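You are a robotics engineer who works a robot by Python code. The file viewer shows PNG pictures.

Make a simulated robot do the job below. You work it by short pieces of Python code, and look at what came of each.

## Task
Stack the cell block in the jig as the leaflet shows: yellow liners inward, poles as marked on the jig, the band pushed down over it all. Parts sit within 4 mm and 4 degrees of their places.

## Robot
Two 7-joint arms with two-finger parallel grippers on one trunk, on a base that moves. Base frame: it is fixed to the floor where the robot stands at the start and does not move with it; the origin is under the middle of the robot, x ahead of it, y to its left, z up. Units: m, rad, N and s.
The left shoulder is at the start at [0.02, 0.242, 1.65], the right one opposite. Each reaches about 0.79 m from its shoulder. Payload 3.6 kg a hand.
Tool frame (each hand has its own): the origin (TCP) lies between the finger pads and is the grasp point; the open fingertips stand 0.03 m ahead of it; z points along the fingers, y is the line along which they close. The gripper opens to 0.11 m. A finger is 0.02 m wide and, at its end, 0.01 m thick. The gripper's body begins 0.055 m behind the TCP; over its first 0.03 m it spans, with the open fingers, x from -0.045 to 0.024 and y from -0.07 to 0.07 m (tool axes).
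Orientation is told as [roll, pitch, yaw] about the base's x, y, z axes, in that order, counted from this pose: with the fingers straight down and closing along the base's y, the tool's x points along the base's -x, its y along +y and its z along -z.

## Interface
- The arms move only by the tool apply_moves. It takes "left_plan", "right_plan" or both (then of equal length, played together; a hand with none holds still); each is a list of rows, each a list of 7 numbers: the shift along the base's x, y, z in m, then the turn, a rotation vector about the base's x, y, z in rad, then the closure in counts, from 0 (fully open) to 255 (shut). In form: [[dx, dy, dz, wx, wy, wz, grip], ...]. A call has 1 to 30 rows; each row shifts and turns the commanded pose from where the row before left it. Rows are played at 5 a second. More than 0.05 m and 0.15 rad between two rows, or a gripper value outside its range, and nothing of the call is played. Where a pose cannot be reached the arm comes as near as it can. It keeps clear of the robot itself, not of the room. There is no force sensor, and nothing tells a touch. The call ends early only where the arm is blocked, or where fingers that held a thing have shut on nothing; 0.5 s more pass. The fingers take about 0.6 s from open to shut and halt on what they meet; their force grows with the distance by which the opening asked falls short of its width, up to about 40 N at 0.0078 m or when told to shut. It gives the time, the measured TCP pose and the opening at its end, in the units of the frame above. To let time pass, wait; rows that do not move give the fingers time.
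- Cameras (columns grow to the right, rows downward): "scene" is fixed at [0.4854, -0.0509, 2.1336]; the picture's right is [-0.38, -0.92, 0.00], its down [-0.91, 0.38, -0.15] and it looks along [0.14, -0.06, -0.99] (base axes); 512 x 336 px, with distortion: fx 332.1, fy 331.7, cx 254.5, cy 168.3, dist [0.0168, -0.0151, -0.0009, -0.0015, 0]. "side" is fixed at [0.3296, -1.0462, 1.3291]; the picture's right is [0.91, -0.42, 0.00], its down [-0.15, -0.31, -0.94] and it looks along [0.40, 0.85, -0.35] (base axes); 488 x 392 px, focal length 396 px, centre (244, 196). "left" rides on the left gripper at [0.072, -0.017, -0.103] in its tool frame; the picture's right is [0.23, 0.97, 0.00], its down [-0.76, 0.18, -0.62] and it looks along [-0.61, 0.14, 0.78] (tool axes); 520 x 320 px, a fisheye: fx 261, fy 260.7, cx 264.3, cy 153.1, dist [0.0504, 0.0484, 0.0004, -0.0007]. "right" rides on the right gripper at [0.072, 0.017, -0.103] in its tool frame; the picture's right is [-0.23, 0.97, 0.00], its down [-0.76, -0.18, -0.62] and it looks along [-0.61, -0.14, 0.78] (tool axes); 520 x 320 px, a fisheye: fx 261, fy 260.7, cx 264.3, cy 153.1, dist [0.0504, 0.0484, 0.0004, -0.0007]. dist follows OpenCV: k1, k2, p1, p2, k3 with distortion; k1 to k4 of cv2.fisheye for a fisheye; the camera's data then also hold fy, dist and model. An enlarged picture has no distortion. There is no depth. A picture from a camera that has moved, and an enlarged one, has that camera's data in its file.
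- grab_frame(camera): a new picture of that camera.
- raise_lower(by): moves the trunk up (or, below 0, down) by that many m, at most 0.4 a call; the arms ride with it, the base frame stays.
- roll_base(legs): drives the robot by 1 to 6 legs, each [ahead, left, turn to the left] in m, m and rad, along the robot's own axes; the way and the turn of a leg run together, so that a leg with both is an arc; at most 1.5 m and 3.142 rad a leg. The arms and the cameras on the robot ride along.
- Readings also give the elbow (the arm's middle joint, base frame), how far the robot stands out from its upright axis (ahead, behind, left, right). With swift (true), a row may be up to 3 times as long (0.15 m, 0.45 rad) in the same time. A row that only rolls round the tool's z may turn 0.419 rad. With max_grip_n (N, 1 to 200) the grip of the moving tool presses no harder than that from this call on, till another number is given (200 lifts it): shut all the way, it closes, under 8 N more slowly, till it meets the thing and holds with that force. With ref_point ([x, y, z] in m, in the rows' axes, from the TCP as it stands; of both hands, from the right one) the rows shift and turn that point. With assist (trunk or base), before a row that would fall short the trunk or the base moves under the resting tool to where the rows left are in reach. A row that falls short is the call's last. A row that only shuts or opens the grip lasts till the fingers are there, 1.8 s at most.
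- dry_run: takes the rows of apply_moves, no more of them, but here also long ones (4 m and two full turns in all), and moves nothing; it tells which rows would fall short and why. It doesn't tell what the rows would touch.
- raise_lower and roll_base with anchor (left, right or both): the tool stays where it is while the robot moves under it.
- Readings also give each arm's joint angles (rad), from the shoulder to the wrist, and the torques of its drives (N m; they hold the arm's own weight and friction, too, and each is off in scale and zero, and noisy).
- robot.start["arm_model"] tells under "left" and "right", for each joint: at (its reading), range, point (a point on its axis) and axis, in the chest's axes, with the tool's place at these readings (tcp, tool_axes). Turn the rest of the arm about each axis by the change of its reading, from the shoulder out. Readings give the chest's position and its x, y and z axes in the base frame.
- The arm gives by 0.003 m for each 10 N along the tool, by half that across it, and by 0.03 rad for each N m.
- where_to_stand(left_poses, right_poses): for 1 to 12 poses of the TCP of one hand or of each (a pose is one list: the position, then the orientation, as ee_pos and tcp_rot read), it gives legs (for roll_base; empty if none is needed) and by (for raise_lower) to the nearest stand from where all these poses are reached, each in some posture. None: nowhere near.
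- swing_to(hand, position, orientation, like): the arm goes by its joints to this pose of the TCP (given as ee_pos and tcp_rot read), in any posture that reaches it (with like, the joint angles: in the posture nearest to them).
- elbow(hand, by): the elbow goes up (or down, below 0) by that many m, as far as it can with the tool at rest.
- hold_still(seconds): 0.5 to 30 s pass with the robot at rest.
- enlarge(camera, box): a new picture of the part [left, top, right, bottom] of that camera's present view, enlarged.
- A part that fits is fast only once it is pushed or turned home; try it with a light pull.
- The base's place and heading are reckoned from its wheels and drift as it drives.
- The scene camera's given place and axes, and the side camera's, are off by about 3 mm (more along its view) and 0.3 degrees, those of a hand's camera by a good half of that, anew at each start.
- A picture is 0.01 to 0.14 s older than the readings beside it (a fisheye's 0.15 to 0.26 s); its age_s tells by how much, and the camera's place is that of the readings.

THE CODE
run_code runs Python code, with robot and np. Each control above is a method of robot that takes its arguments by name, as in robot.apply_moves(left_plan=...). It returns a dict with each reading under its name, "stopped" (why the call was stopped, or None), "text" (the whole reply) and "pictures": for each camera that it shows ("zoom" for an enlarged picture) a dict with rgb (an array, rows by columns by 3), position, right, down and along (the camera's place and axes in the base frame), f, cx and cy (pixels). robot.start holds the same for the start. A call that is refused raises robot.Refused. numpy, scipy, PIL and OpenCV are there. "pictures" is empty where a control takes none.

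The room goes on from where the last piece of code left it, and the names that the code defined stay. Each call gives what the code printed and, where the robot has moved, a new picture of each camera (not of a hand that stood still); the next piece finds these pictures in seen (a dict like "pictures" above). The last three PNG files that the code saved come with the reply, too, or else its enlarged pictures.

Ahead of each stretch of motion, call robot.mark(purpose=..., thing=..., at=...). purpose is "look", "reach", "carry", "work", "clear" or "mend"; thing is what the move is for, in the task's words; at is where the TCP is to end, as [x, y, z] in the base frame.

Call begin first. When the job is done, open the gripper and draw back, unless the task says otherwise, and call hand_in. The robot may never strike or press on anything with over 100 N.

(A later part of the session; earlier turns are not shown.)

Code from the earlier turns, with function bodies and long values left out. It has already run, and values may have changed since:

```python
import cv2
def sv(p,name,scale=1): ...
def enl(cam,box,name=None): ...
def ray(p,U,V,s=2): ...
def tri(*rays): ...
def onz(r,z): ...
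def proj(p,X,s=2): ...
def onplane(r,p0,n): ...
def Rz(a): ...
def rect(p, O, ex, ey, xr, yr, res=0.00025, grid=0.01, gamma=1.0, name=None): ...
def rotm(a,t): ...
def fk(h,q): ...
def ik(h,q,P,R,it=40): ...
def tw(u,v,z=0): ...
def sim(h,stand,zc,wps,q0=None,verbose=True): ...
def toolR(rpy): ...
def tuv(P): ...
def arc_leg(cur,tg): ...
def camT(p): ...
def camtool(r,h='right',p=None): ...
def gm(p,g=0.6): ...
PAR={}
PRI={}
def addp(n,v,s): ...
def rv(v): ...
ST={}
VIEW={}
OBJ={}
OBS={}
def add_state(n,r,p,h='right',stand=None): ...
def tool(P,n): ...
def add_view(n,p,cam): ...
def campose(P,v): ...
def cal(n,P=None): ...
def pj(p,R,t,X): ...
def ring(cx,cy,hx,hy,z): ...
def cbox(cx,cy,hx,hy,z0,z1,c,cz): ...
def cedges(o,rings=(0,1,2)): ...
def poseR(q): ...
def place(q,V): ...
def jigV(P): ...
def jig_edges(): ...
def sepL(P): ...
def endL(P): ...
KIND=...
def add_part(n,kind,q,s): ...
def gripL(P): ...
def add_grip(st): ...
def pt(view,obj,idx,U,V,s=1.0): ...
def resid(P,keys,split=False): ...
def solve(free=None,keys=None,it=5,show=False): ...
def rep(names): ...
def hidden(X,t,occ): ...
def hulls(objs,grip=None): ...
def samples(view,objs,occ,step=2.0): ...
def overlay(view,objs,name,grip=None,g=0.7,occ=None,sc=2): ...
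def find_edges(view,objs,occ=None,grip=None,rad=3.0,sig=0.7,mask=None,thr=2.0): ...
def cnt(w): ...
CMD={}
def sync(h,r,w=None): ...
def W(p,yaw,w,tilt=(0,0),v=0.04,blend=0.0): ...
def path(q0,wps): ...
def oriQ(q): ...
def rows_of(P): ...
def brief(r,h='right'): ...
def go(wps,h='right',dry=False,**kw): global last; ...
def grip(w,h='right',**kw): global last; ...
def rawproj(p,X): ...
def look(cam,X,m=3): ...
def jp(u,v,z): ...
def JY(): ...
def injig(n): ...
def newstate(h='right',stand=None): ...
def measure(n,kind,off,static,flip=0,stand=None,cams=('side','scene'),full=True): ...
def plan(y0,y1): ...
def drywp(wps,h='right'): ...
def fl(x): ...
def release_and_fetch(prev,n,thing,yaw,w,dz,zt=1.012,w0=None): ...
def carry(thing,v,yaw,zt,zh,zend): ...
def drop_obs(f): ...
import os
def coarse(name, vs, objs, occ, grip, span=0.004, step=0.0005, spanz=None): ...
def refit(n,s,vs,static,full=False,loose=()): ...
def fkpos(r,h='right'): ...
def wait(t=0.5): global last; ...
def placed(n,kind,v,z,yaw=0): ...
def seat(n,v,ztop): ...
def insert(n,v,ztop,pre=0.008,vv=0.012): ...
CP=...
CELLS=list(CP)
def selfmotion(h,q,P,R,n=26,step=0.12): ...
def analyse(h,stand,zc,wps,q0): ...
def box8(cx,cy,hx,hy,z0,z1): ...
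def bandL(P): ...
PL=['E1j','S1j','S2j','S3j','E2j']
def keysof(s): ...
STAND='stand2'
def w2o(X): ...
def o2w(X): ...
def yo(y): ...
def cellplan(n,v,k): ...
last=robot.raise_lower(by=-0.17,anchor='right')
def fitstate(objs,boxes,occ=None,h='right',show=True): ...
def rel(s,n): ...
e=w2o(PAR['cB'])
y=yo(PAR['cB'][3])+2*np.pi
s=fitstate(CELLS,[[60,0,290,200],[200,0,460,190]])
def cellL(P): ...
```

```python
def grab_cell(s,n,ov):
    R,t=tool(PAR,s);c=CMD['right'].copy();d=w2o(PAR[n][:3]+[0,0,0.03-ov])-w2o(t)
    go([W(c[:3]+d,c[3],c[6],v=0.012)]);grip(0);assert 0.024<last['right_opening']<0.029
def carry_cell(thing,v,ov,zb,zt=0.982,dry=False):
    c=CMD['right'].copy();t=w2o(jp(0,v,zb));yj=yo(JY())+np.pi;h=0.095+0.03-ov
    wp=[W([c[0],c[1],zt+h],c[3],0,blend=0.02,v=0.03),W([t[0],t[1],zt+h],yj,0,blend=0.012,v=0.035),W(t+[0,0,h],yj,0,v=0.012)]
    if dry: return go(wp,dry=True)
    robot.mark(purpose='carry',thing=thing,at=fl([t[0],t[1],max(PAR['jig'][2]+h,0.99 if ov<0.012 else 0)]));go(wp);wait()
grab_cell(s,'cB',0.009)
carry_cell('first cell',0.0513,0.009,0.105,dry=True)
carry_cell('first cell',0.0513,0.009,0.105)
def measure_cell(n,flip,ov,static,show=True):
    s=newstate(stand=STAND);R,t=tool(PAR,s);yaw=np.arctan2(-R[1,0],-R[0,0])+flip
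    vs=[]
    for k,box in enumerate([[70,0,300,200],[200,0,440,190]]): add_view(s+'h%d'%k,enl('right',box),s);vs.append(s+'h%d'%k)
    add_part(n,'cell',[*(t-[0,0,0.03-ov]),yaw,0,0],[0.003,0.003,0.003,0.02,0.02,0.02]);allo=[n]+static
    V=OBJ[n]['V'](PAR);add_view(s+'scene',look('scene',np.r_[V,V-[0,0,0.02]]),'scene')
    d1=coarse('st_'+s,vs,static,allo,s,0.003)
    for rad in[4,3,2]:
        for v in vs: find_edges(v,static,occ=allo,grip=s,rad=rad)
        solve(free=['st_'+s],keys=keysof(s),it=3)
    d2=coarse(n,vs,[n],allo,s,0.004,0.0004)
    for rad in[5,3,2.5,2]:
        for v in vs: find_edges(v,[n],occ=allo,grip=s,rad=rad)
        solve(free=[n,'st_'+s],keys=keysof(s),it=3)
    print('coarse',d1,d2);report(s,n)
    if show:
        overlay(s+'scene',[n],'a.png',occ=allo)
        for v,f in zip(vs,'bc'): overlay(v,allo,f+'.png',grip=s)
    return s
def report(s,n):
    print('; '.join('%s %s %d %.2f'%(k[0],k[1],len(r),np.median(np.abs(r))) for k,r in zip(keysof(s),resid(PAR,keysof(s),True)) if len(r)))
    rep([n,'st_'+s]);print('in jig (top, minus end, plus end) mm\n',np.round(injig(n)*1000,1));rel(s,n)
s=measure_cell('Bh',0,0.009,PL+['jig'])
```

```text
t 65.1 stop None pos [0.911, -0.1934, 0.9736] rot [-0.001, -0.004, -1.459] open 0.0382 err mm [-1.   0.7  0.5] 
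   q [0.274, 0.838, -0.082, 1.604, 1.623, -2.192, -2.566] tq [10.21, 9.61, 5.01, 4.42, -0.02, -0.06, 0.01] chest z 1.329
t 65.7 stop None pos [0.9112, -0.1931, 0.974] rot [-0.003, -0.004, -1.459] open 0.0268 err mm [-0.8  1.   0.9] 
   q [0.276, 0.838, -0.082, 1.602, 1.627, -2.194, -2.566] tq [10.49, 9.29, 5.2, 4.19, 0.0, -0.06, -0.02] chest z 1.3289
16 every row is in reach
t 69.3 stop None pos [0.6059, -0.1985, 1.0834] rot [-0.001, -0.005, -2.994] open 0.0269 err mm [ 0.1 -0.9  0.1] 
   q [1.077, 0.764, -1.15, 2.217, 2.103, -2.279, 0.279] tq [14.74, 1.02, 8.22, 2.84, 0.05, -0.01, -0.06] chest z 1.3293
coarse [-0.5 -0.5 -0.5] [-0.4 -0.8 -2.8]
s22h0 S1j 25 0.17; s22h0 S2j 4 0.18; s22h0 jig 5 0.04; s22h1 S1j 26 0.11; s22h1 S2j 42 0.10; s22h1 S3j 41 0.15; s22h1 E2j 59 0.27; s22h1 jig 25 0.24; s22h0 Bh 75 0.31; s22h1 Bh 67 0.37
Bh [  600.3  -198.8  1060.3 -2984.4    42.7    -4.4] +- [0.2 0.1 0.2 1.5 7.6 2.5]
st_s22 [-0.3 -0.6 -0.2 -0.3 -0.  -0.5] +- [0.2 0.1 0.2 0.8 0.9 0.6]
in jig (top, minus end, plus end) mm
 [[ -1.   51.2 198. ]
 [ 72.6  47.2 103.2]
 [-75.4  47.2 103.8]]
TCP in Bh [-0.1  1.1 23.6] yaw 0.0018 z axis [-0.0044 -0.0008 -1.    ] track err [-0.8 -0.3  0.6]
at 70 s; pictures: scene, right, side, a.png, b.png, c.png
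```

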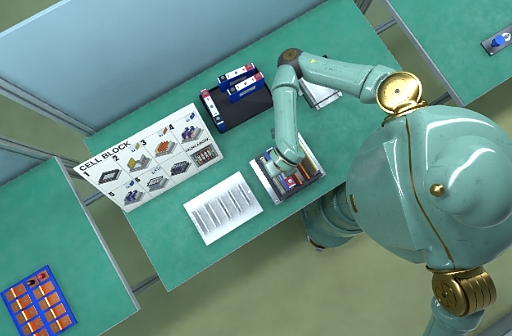

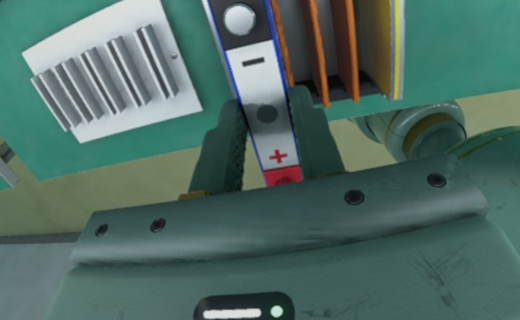

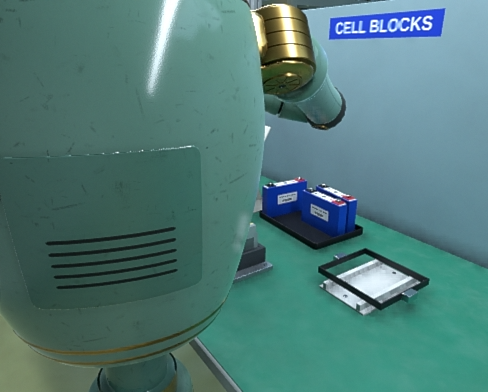

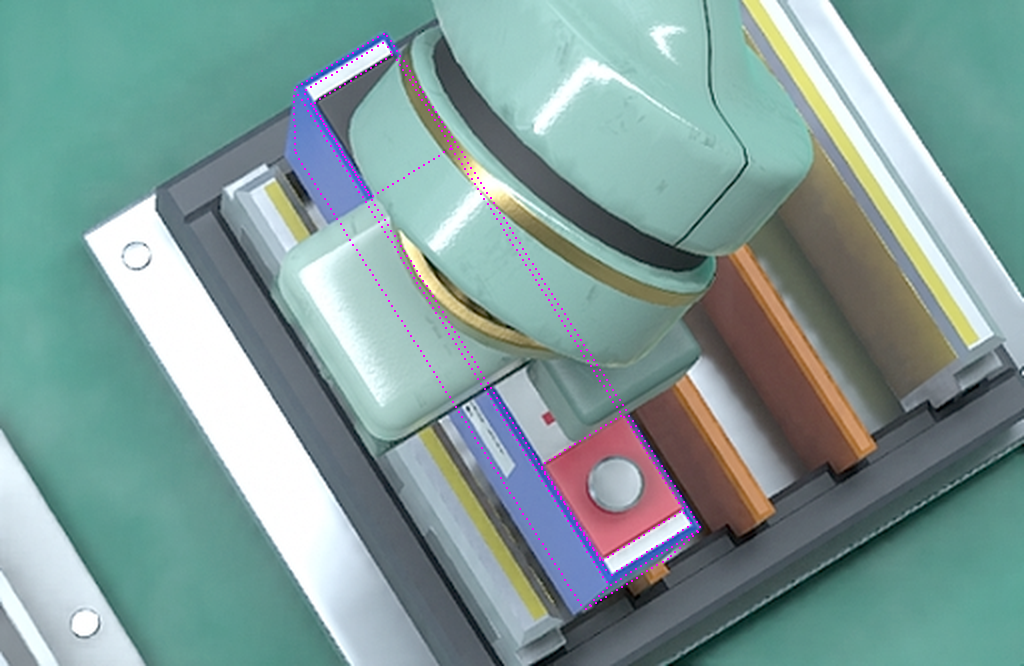

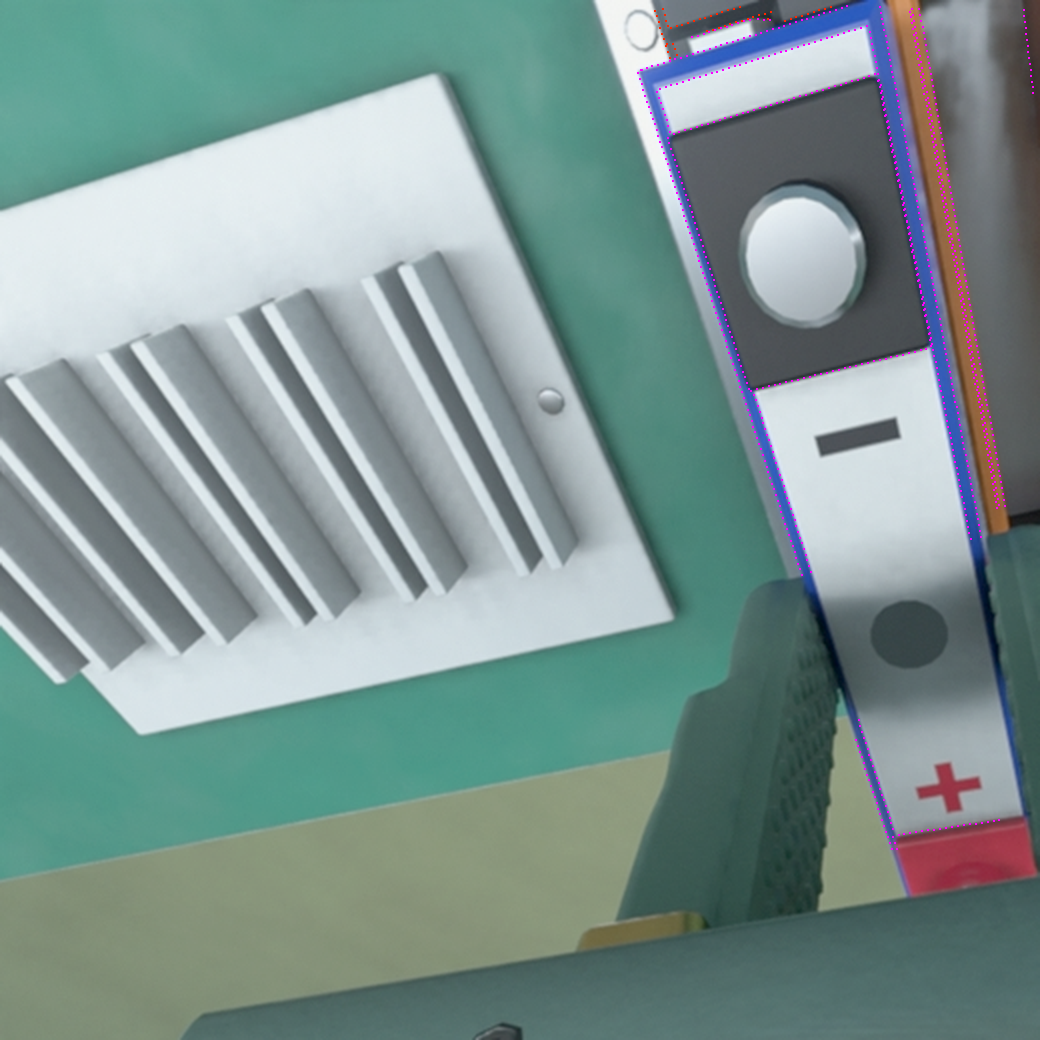

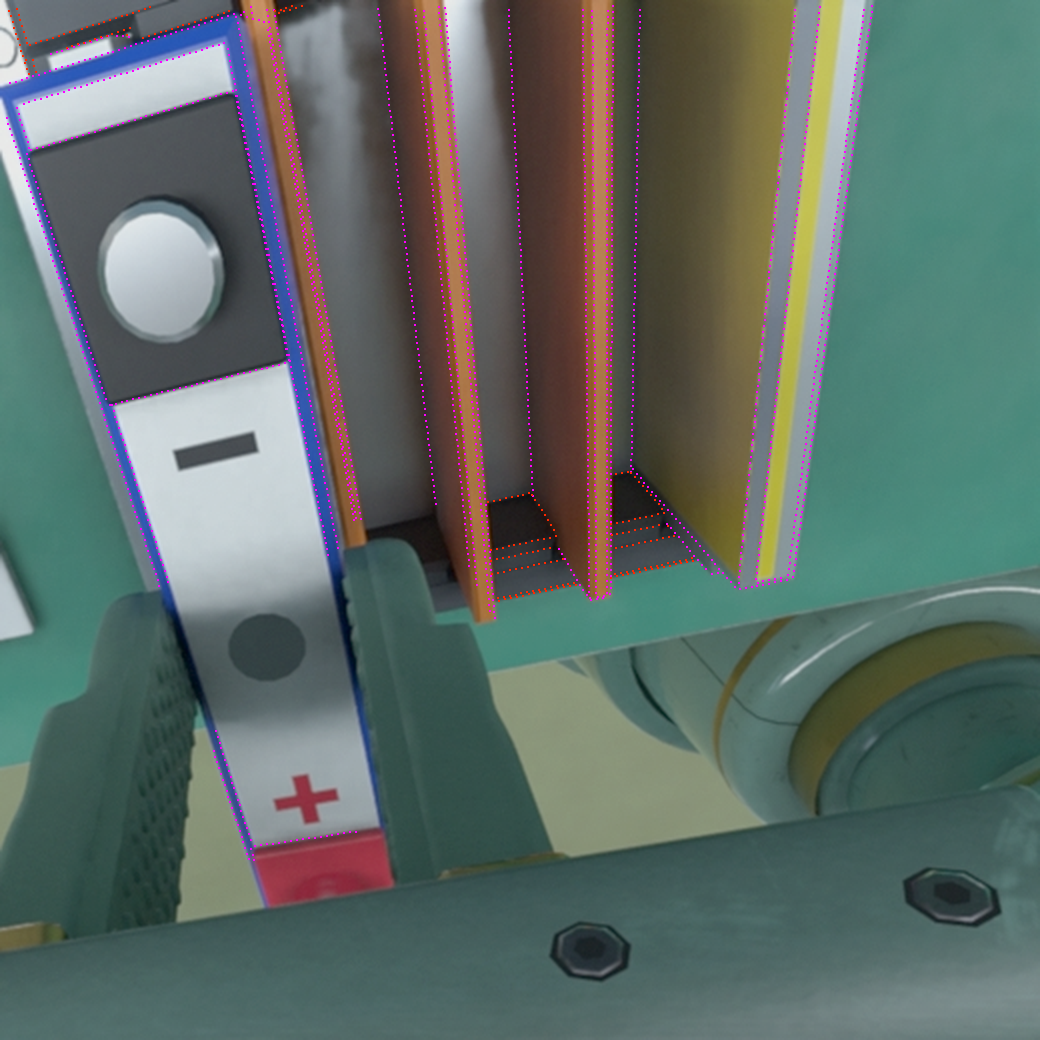

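```python
def bluemask(v):
    im=VIEW[v]['p']['rgb'].astype(int);m=((im[...,2]>im[...,1]+35)&(im[...,2]>im[...,0]+45)).astype(np.uint8)
    m=cv2.dilate(m,np.ones((7,7),np.uint8));return lambda U,V: bool(m[int(V/2),int(U/2)])
def with_scene(s,n,static):
    allo=[n]+static;vs=[s+'h0',s+'h1'];PAR[n][4]=0;PRI[n][1][4]=0.002
    for k,rad in enumerate([3,2,4,3,2]):
        for v in vs: find_edges(v,[n],occ=allo,grip=s,rad=min(rad,3),sig=1.5)
        if k>=2: PRI[n][1][4]=0.01;find_edges(s+'scene',[n],occ=allo,rad=rad,mask=bluemask(s+'scene'),sig=0.5)
        solve(free=[n,'st_'+s],keys=keysof(s),it=3)
    report(s,n);overlay(s+'scene',[n],'a.png',occ=allo)
with_scene(s,'Bh',PL+['jig'])
```

```text
s22h0 S1j 25 0.12; s22h0 S2j 4 0.26; s22h0 jig 5 0.11; s22h1 S1j 26 0.08; s22h1 S2j 42 0.09; s22h1 S3j 41 0.14; s22h1 E2j 59 0.29; s22h1 jig 25 0.25; s22h0 Bh 78 0.15; s22h1 Bh 71 0.15; s22scene Bh 34 0.27
Bh [  600.4  -199.   1060.5 -2984.7     6.1    -3.1] +- [0.1 0.1 0.3 1.4 1.5 2.4]
st_s22 [-0.3 -0.7 -0.1  0.5  0.4 -0.6] +- [0.1 0.1 0.2 0.7 0.6 0.6]
in jig (top, minus end, plus end) mm
 [[ -0.9  51.  198.2]
 [ 72.8  50.4 103.4]
 [-75.2  50.4 103.9]]
TCP in Bh [-0.1  0.1 23.5] yaw 0.0019 z axis [-0.0048  0.0001 -1.    ] track err [-0.7 -0.4  0.7]
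at 70 s; pictures: a.png
```

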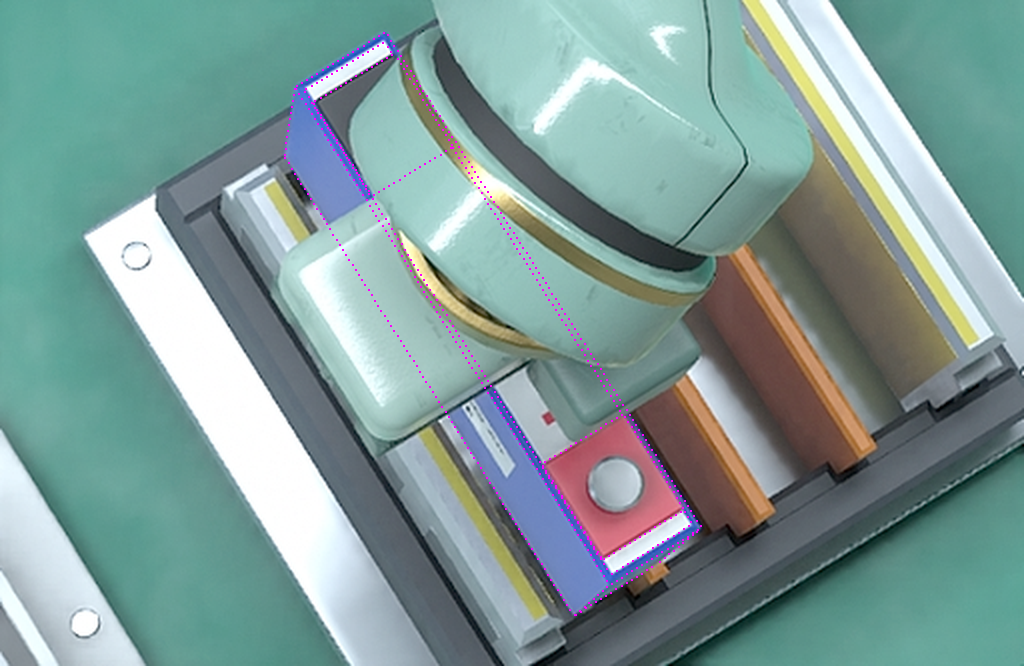

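```python
def lower_cell(n,v,zb,vv=0.012,gain=1.0):
    X=injig(n);c=CMD['right'].copy();q=PAR[n]
    dyaw=-0.7*((q[3]-JY()+np.pi/2)%np.pi-np.pi/2)
    b=(X[1]+X[2])/2;d=gain*Rz(yo(JY()))@np.array([-b[0],v-b[1],0]);dz=zb-b[2];print('corr',d,dyaw,dz)
    return go([W(c[:3]+d+[0,0,-0.004],c[3]+dyaw,c[6],v=0.006),W(c[:3]+d+[0,0,dz],c[3]+dyaw,c[6],v=vv)])
def meas(n,flip,ov,static,show=True):
    drop_obs(lambda k:k[1]==n)
    s=newstate(stand=STAND);R,t=tool(PAR,s);yaw=np.arctan2(-R[1,0],-R[0,0])+flip;vs=[]
    for k,box in enumerate([[70,0,300,200],[200,0,440,190]]): add_view(s+'h%d'%k,enl('right',box),s);vs.append(s+'h%d'%k)
    add_part(n,'cell',[*(t-[0,0,0.03-ov]),yaw,0,0],[0.003,0.003,0.003,0.02,0.002,0.02]);allo=[n]+static
    V=OBJ[n]['V'](PAR);add_view(s+'scene',look('scene',np.r_[V,V-[0,0,0.02]]),'scene')
    d1=coarse('st_'+s,vs,static,allo,s,0.003)
    for rad in[4,3,2]:
        for v in vs: find_edges(v,static,occ=allo,grip=s,rad=rad)
        solve(free=['st_'+s],keys=keysof(s),it=3)
    d2=coarse(n,vs,[n],allo,s,0.004,0.0004);print('coarse',d1,d2)
    with_scene(s,n,static);overlay(vs[1],allo,'b.png',grip=s);return s
lower_cell('Bh',0.0515,0.067);wait()
s=meas('Bh',0,0.0065,PL+['jig'])
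```

```text
corr [0.001  0.0012 0.    ] 2.6561196202123936e-05 -0.036633349865612605
t 71.5 stop None pos [0.6066, -0.1945, 1.0473] rot [0.001, -0.005, -2.992] open 0.0269 err mm [-0.2  1.8  0.6] 
   q [0.958, 0.754, -1.134, 2.175, 1.955, -2.234, 0.185] tq [14.33, 1.47, 7.67, 4.07, -0.17, 0.06, 0.05] chest z 1.3296
coarse [ 1.  -1.  -0.5] [ 0.8 -0.8 -0.4]
s23h0 E1j 1 1.78; s23h0 S1j 30 0.10; s23h0 jig 7 0.15; s23h1 E1j 1 1.82; s23h1 S1j 30 0.04; s23h1 S2j 57 0.09; s23h1 S3j 50 0.16; s23h1 E2j 60 0.27; s23h1 jig 24 0.35; s23h0 Bh 76 0.16; s23h1 Bh 69 0.19; s23scene Bh 28 0.37
Bh [  602.3  -197.1  1023.4 -2984.1     6.8    -3.1] +- [0.1 0.1 0.2 1.6 4.1 2. ]
st_s23 [ 0.8 -0.7 -0.1  0.1 -0.3 -0.6] +- [0.1 0.1 0.1 0.7 0.7 0.5]
in jig (top, minus end, plus end) mm
 [[  1.2  52.6 161.1]
 [ 74.9  52.   66.3]
 [-73.   51.9  66.8]]
TCP in Bh [-0.1  0.2 23.7] yaw 0.0017 z axis [-0.0041 -0.0006 -1.    ] track err [0.2 0.2 0.4]
at 72 s; pictures: scene, right, side, a.png, b.png
```

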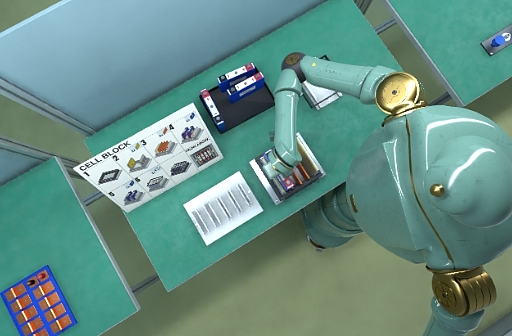

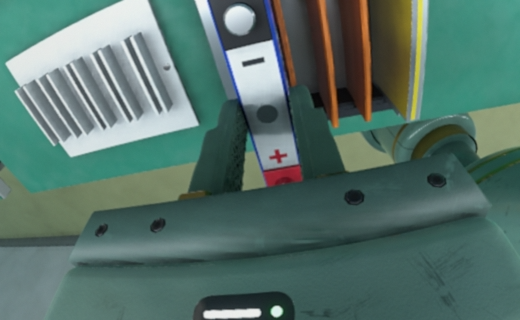

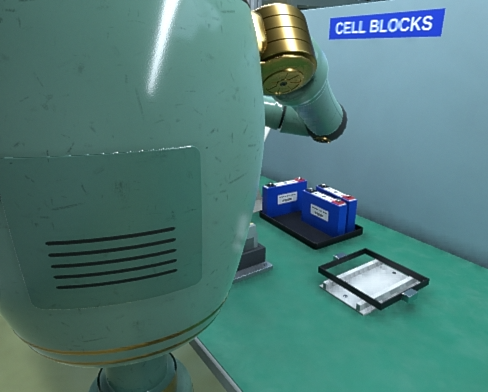

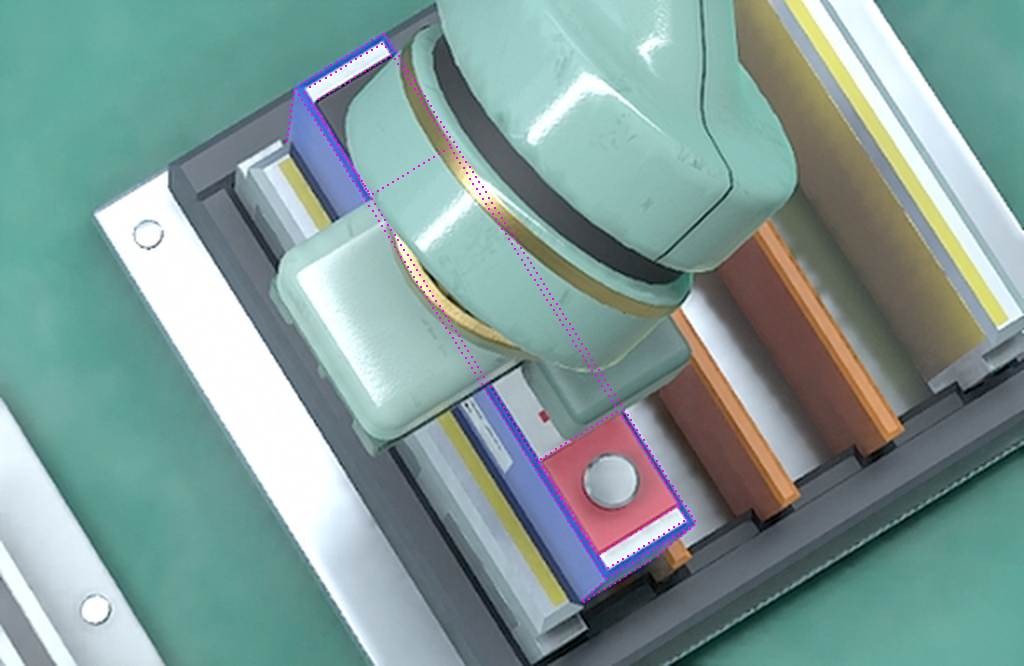

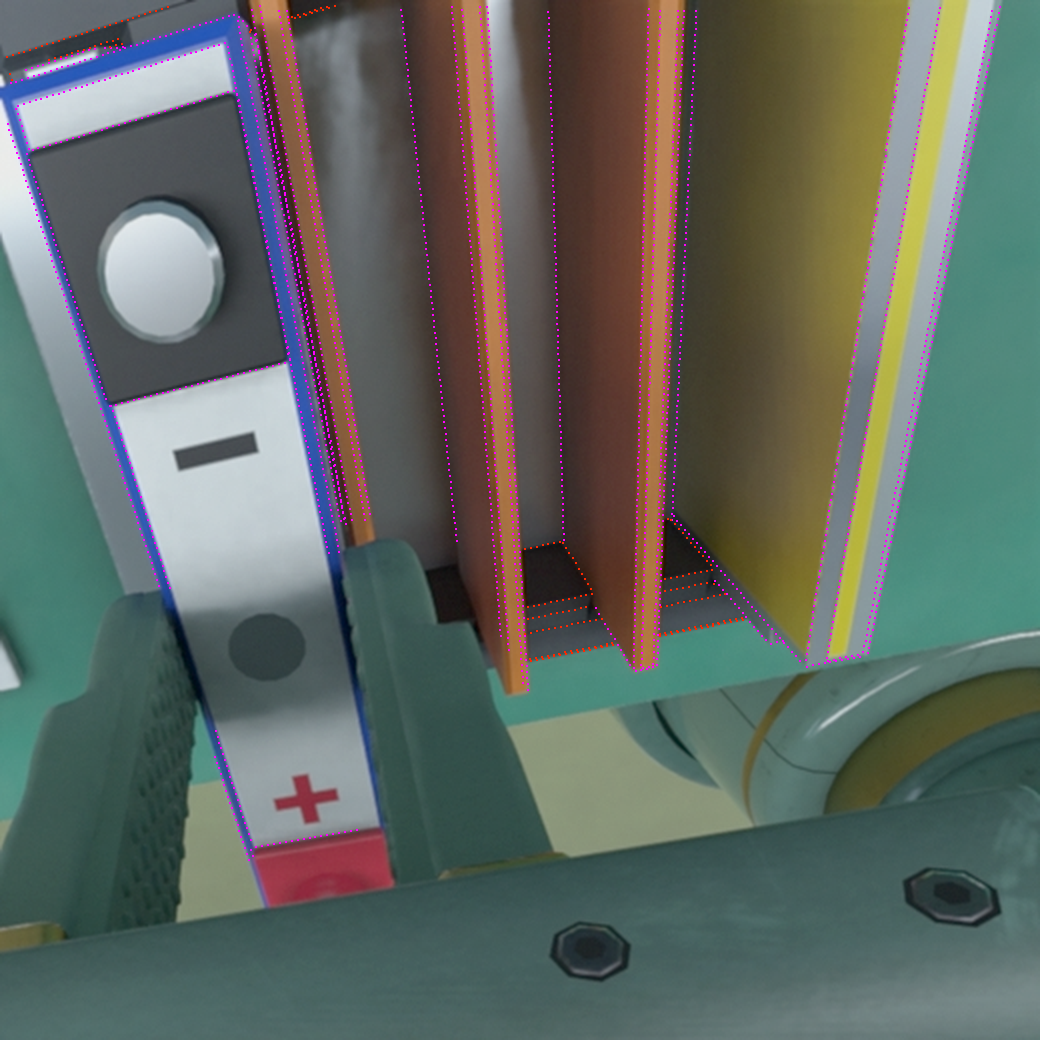

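```python
lower_cell('Bh',0.0513,0.010,gain=0.8)
assert abs(last['right_ee_pos'][2]-CMD['right'][2])<0.004
robot.mark(purpose='clear',thing='first cell',at=fl(CMD['right']));grip(0.038);wait()
s=meas('Bj',0,-0.004,PL+['jig'])
```

```text
corr [-0.0007 -0.0006  0.    ] -0.0003663831800750028 -0.0565540492833037
t 73.6 stop None pos [0.6056, -0.1962, 0.9902] rot [-0.001, -0.005, -2.994] open 0.0269 err mm [-0.5  0.8  0.1] 
   q [0.768, 0.716, -1.089, 2.098, 1.726, -2.161, 0.042] tq [14.11, 0.67, 7.08, 4.94, -0.16, -0.01, -0.04] chest z 1.3297
t 74.3 stop None pos [0.6056, -0.1967, 0.9905] rot [0.0, -0.003, -2.993] open 0.0379 err mm [-0.5  0.3  0.4] 
   q [0.771, 0.716, -1.093, 2.1, 1.726, -2.164, 0.045] tq [11.18, 1.97, 5.14, 3.8, -0.03, -0.06, -0.01] chest z 1.3298
coarse [-1.  -0.5  0.5] [-1.6 -1.6  2.8]
s24h0 E1j 47 0.47; s24h0 S1j 35 0.42; s24h0 jig 8 0.97; s24h1 E1j 27 0.55; s24h1 S1j 38 0.34; s24h1 S2j 58 0.18; s24h1 S3j 66 0.08; s24h1 E2j 14 0.28; s24h1 jig 17 0.39; s24h0 Bj 54 0.08; s24h1 Bj 54 0.10; s24scene Bj 9 1.24
Bj [  600.8  -198.8   958.6 -2986.      1.3    -0.6] +- [0.1 0.1 0.3 2.7 9.7 6.1]
st_s24 [-1.1 -0.4  0.8  0.4 -1.2  1.4] +- [0.1 0.1 0.1 0.8 0.7 0.4]
in jig (top, minus end, plus end) mm
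 [[ -0.5  51.1  96.2]
 [ 73.4  50.9   1.7]
 [-74.5  51.1   1.8]]
TCP in Bj [-0.8 -0.8 32.3] yaw 0.0041 z axis [-0.001  -0.0022 -1.    ] track err [-0.1  0.1  0.7]
at 75 s; pictures: scene, right, side, a.png, b.png
```

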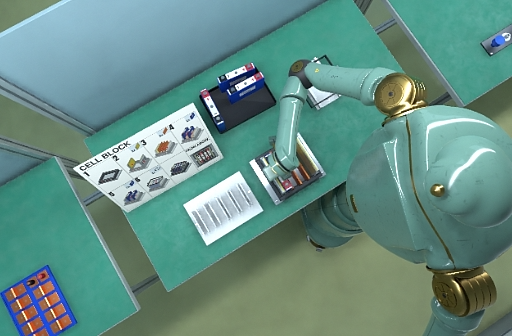

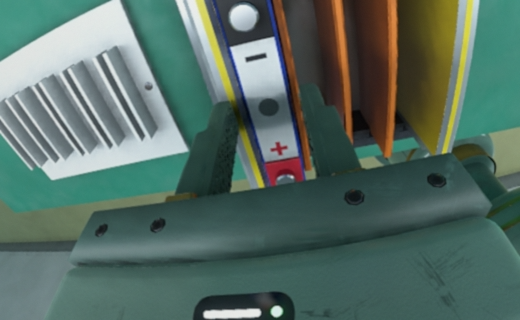

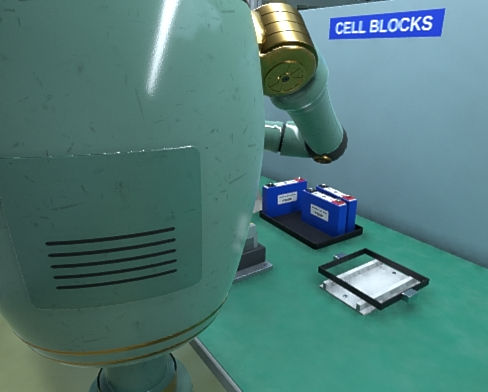

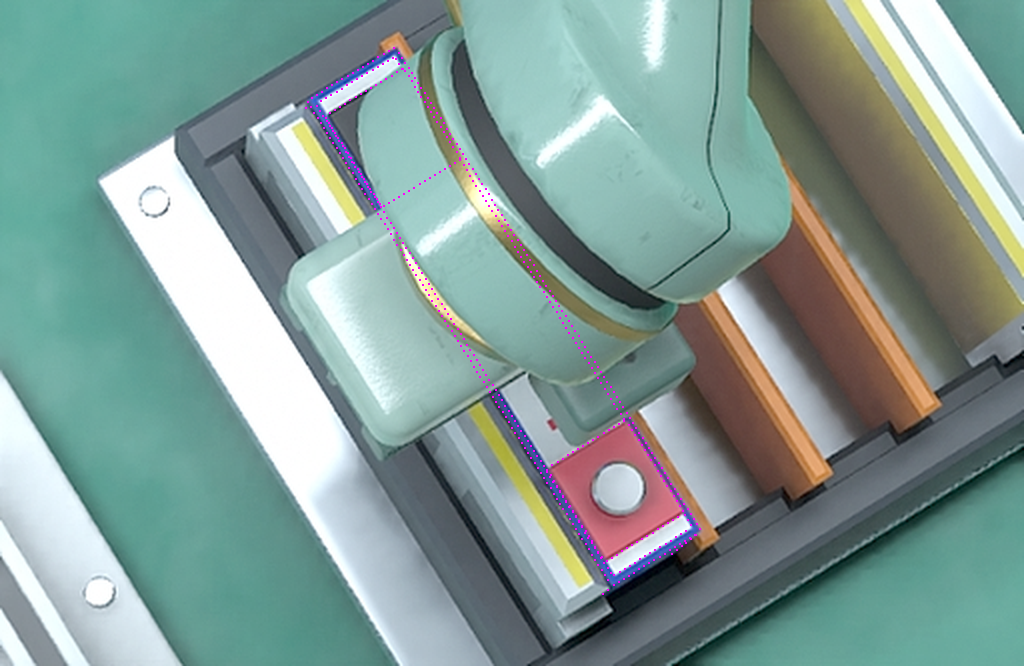

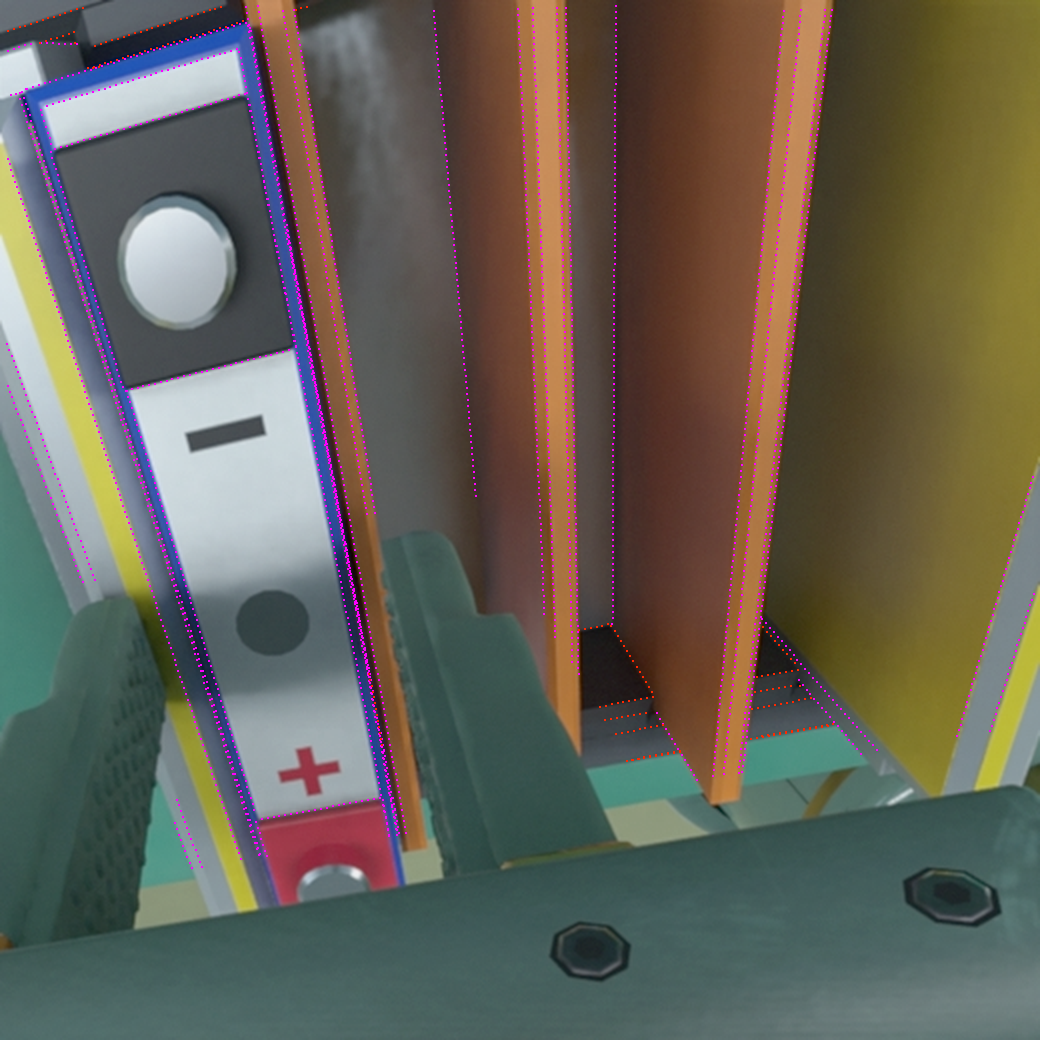

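```python
def fetch_cell(n,k,thing,ov,dry=False):
    c=CMD['right'].copy();e=w2o(PAR[n]);y=yo(PAR[n][3])+k*np.pi
    wp=[W([c[0],c[1],1.025],c[3],0.038,blend=0.012),W([e[0],e[1],1.018],y,0.038,v=0.045,blend=0.015),W(e+[0,0,0.03-ov],y,0.038,v=0.014)]
    if dry: return go(wp,dry=True)
    robot.mark(purpose='reach',thing=thing,at=fl(wp[-1]['q']));go(wp)
    assert np.abs(np.array(last['right_ee_pos'])-CMD['right'][:3]).max()<0.004
fetch_cell('cC',2,'second cell',0.014,dry=True)
fetch_cell('cC',2,'second cell',0.014)
grip(0);assert 0.024<last['right_opening']<0.029
carry_cell('second cell',-0.0174,0.014,0.084,zt=0.987,dry=True)
carry_cell('second cell',-0.0174,0.014,0.084,zt=0.987)
s=meas('Ch',0,0.014,PL+['jig','Bj'])
```

```text
16 every row is in reach
t 78.3 stop None pos [0.9562, -0.219, 0.9656] rot [-0.003, -0.001, -1.46] open 0.0379 err mm [-3.2  1.3 -0.5] 
   q [0.333, 1.185, -0.454, 1.511, 1.724, -1.695, -2.789] tq [8.61, 11.72, 6.63, 2.56, -0.14, 0.08, 0.01] chest z 1.3297
t 78.9 stop None pos [0.9584, -0.2183, 0.9658] rot [-0.003, -0.001, -1.46] open 0.0267 err mm [-1.   2.  -0.3] 
   q [0.335, 1.185, -0.454, 1.511, 1.726, -1.696, -2.789] tq [9.4, 10.43, 6.25, 2.38, 0.04, -0.01, -0.02] chest z 1.3287
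19 every row is in reach
t 83.1 stop None pos [0.6183, -0.2624, 1.0569] rot [0.003, -0.002, -2.996] open 0.0267 err mm [ 2.5  3.1 -0.4] 
   q [0.911, 0.895, -1.143, 2.438, 1.976, -2.239, 0.326] tq [12.37, 2.43, 6.68, 3.6, 0.02, 0.0, -0.02] chest z 1.3285
coarse [ 0.  -2.  -0.5] [-1.2 -2.   0.4]
s25h0 E1j 32 0.23; s25h0 S1j 26 0.20; s25h0 S3j 31 0.31; s25h0 jig 25 0.18; s25h0 Bj 47 0.46; s25h1 S1j 11 0.30; s25h1 S3j 33 0.27; s25h1 E2j 63 0.35; s25h1 jig 8 0.52; s25h1 Bj 12 0.88; s25h0 Ch 71 0.18; s25h1 Ch 69 0.19; s25scene Ch 31 0.38
Ch [  612.6  -264.4  1042.1 -2984.8    15.2     1.2] +- [0.1 0.1 0.3 1.4 1.8 2. ]
st_s25 [ 0.1 -1.9  0.4 -1.2  0.4  0.9] +- [0.1 0.1 0.1 0.8 0.6 0.6]
in jig (top, minus end, plus end) mm
 [[  0.9 -15.5 179.8]
 [ 75.  -17.   85.4]
 [-73.  -16.9  85.2]]
TCP in Ch [-1.1  0.5 16. ] yaw -0.0009 z axis [-0.0013 -0.0033 -1.    ] track err [1.7 1.9 0.8]
at 84 s; pictures: scene, right, side, a.png, b.png
```

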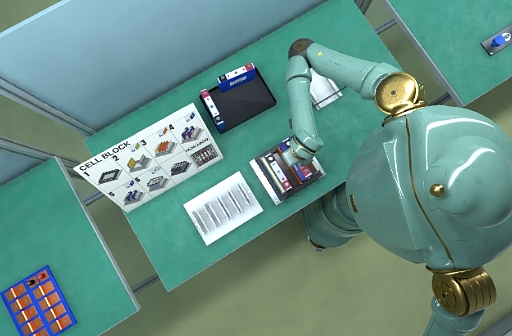

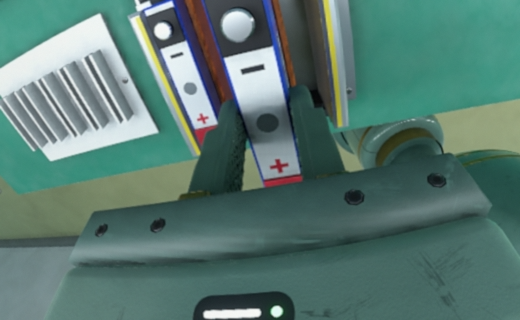

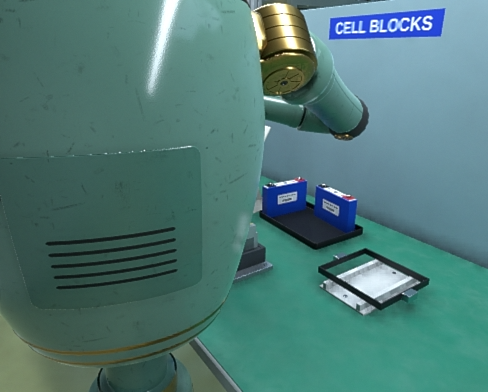

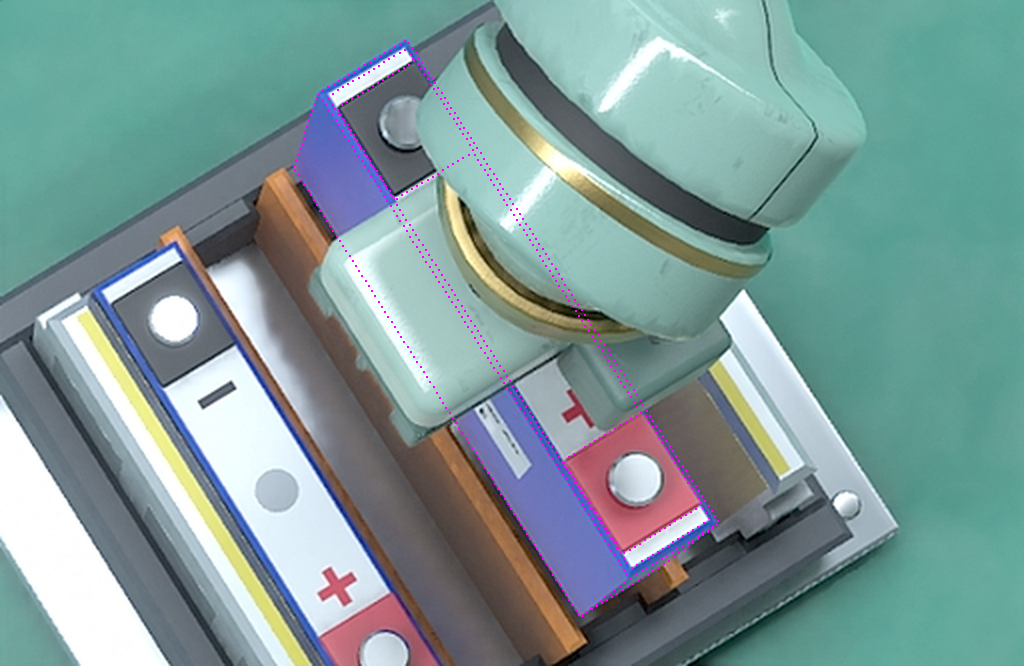

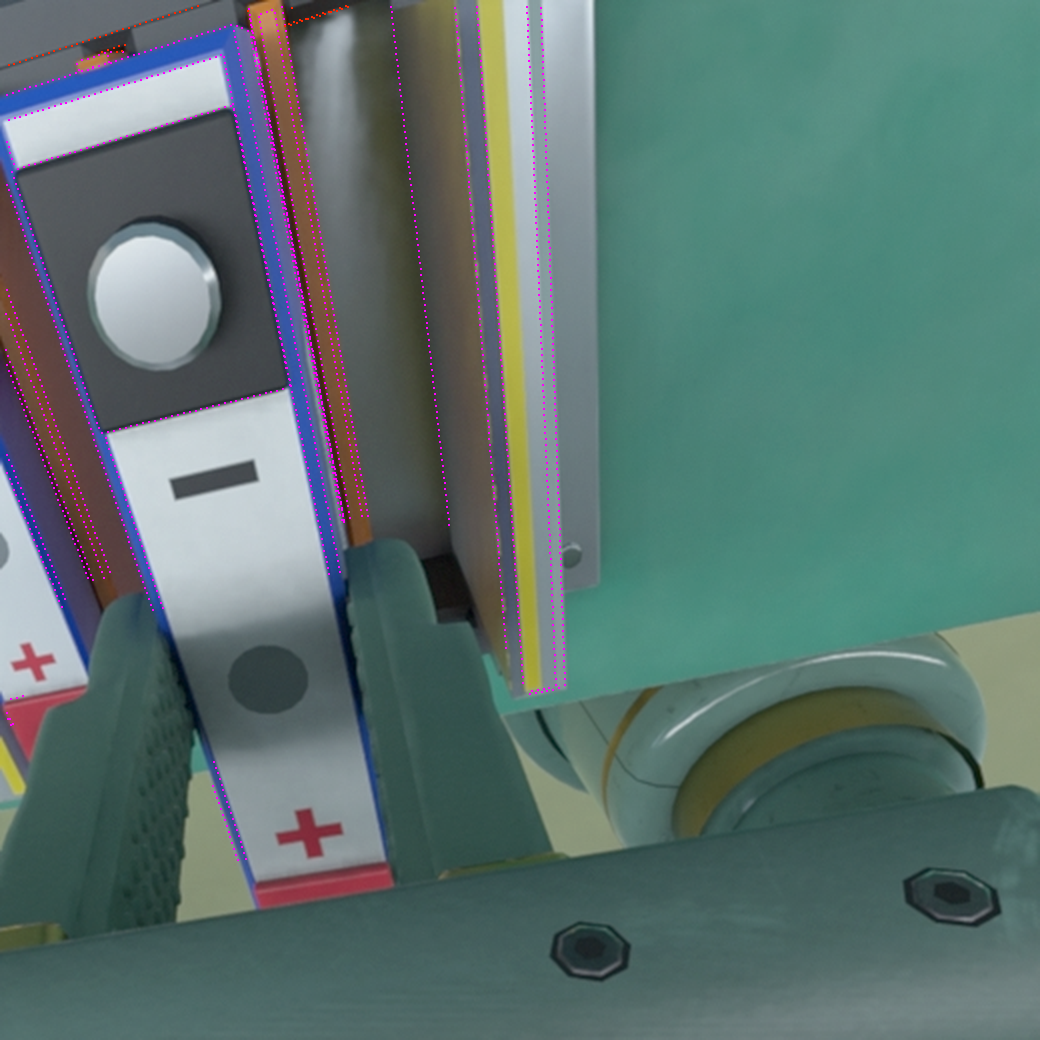

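```python
lower_cell('Ch',-0.0176,0.067,gain=0.7);wait()
s=meas('Ch',0,0.014,PL+['jig','Bj']);os.remove('b.png')
```

```text
corr [-0.0006 -0.0006  0.    ] 0.00010797285145929257 -0.018276752525345982
t 84.7 stop None pos [0.6155, -0.264, 1.0395] rot [0.003, -0.002, -2.996] open 0.0267 err mm [0.4 2.1 0.5] 
   q [0.852, 0.885, -1.148, 2.419, 1.895, -2.217, 0.291] tq [10.92, 1.69, 6.31, 4.33, -0.07, 0.07, -0.07] chest z 1.3287
coarse [ 1.  -0.5 -1. ] [ 0.  -0.8  0.4]
s26h0 E1j 33 0.11; s26h0 S1j 29 0.47; s26h0 S2j 3 1.29; s26h0 S3j 28 1.30; s26h0 jig 33 0.16; s26h0 Bj 48 0.47; s26h1 S1j 17 0.47; s26h1 S2j 3 1.24; s26h1 S3j 29 1.36; s26h1 E2j 64 0.30; s26h1 jig 11 0.05; s26h1 Bj 8 1.41; s26h0 Ch 65 0.13; s26h1 Ch 61 0.11; s26scene Ch 23 0.55
Ch [  610.   -266.1  1023.9 -2983.1    17.9    -2.3] +- [0.1 0.1 0.3 1.7 4.9 2.1]
st_s26 [ 0.9 -0.8 -0.1  0.9 -0.8 -0.3] +- [0.1 0.1 0.1 0.9 0.6 0.5]
in jig (top, minus end, plus end) mm
 [[ -1.9 -16.8 161.6]
 [ 71.8 -18.4  66.9]
 [-76.1 -18.6  67.3]]
TCP in Ch [-1.   0.3 15.3] yaw -0.0028 z axis [-0.0008 -0.0023 -1.    ] track err [-0.3  1.1  0.2]
at 85 s; pictures: scene, right, side, a.png
```

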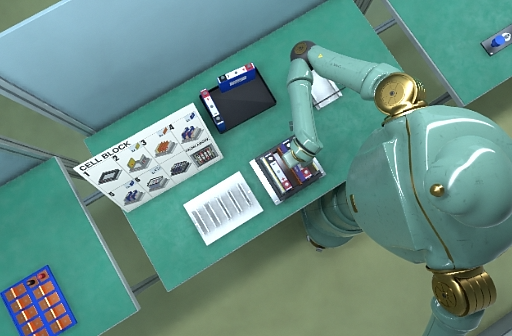

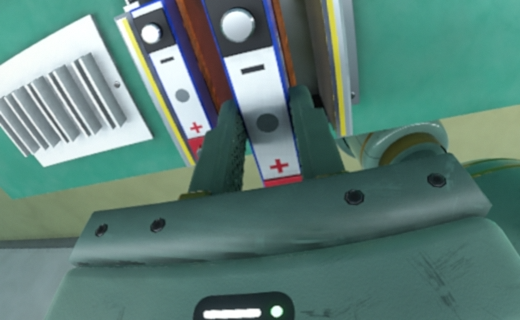

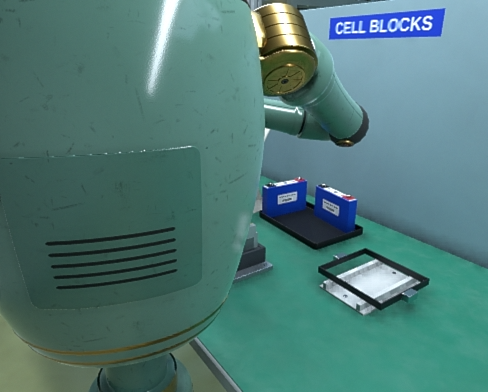

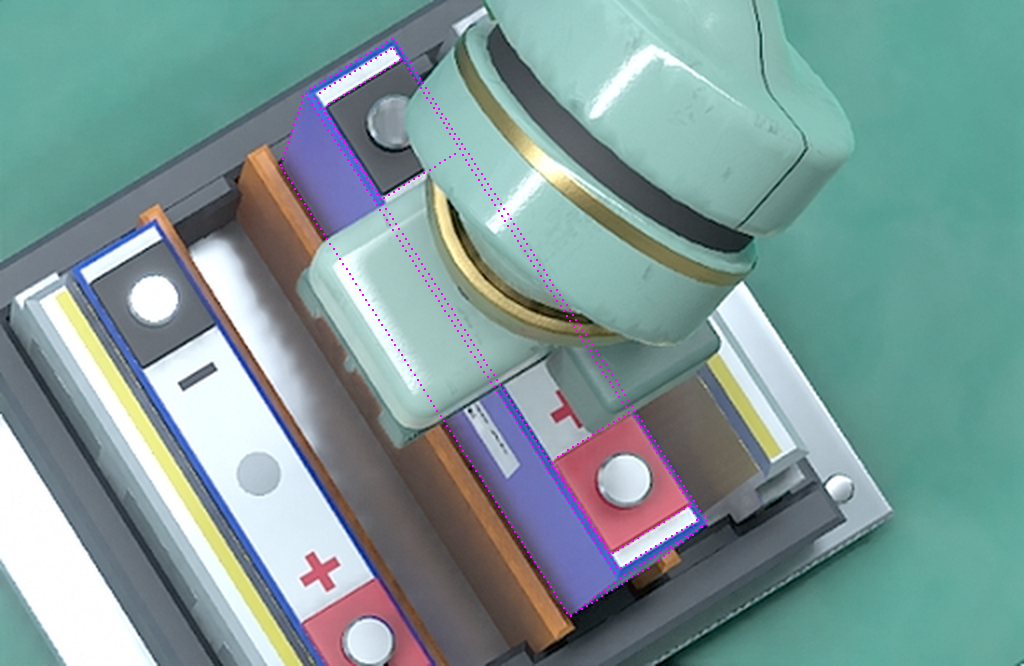

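```python
lower_cell('Ch',-0.0176,0.0012,gain=0.7)
assert abs(last['right_ee_pos'][2]-CMD['right'][2])<0.004
robot.mark(purpose='clear',thing='second cell',at=fl(CMD['right']));grip(0.038)
s=meas('Cj',0,0.014,PL+['jig','Bj']);os.remove('b.png')
fetch_cell('cA',1,'third cell',0.008,dry=True)
print('leaflet top right',tuv([0.899-0.006,-0.0097-0.007,1.1167]),tuv(PAR['cA'][:3]))
```

```text
corr [0.0014 0.0008 0.    ] -0.0011121928679477921 -0.06588185432849027
t 86.9 stop None pos [0.616, -0.2649, 0.9732] rot [0.001, 0.0, -2.994] open 0.0267 err mm [-0.5  0.4  0. ] 
   q [0.607, 0.845, -1.096, 2.306, 1.6, -2.114, 0.093] tq [10.98, 2.31, 5.76, 6.17, 0.2, 0.02, 0.03] chest z 1.3292
t 87.6 stop None pos [0.6156, -0.2651, 0.9731] rot [0.001, 0.0, -2.994] open 0.0377 err mm [-0.9  0.2 -0.1] 
   q [0.607, 0.845, -1.098, 2.304, 1.6, -2.114, 0.093] tq [8.66, 3.33, 4.48, 4.01, -0.02, -0.04, -0.03] chest z 1.3298
coarse [ 0. -1.  1.] [-0.4 -1.6 -0.8]
s27h0 E1j 24 0.35; s27h0 S1j 48 0.12; s27h0 S2j 8 0.89; s27h0 S3j 47 0.29; s27h0 jig 41 0.05; s27h0 Bj 55 0.30; s27h1 S1j 5 0.07; s27h1 S2j 2 0.88; s27h1 S3j 48 0.39; s27h1 E2j 70 0.20; s27h1 jig 9 0.10; s27h0 Cj 64 0.10; s27h1 Cj 58 0.10; s27scene Cj 16 0.83
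Cj [  611.3  -266.8   958.3 -2982.      0.7     2.8] +- [0.1 0.1 0.4 1.8 9.7 7.8]
st_s27 [-0.2 -1.1  1.1 -0.8  0.1 -1. ] +- [0.  0.  0.1 0.7 0.5 0.5]
in jig (top, minus end, plus end) mm
 [[ -0.7 -17.6  96. ]
 [ 73.6 -17.5   1.7]
 [-74.4 -17.9   1.3]]
TCP in Cj [-0.2 -0.7 16.3] yaw -0.0029 z axis [-0.0005 -0.0006 -1.    ] track err [-1.3  0.1  1.5]
14 every row is in reach
leaflet top right [0.4726 0.1854 1.1167] [0.4911 0.13   0.9501]
at 88 s; pictures: scene, right, side, a.png
```

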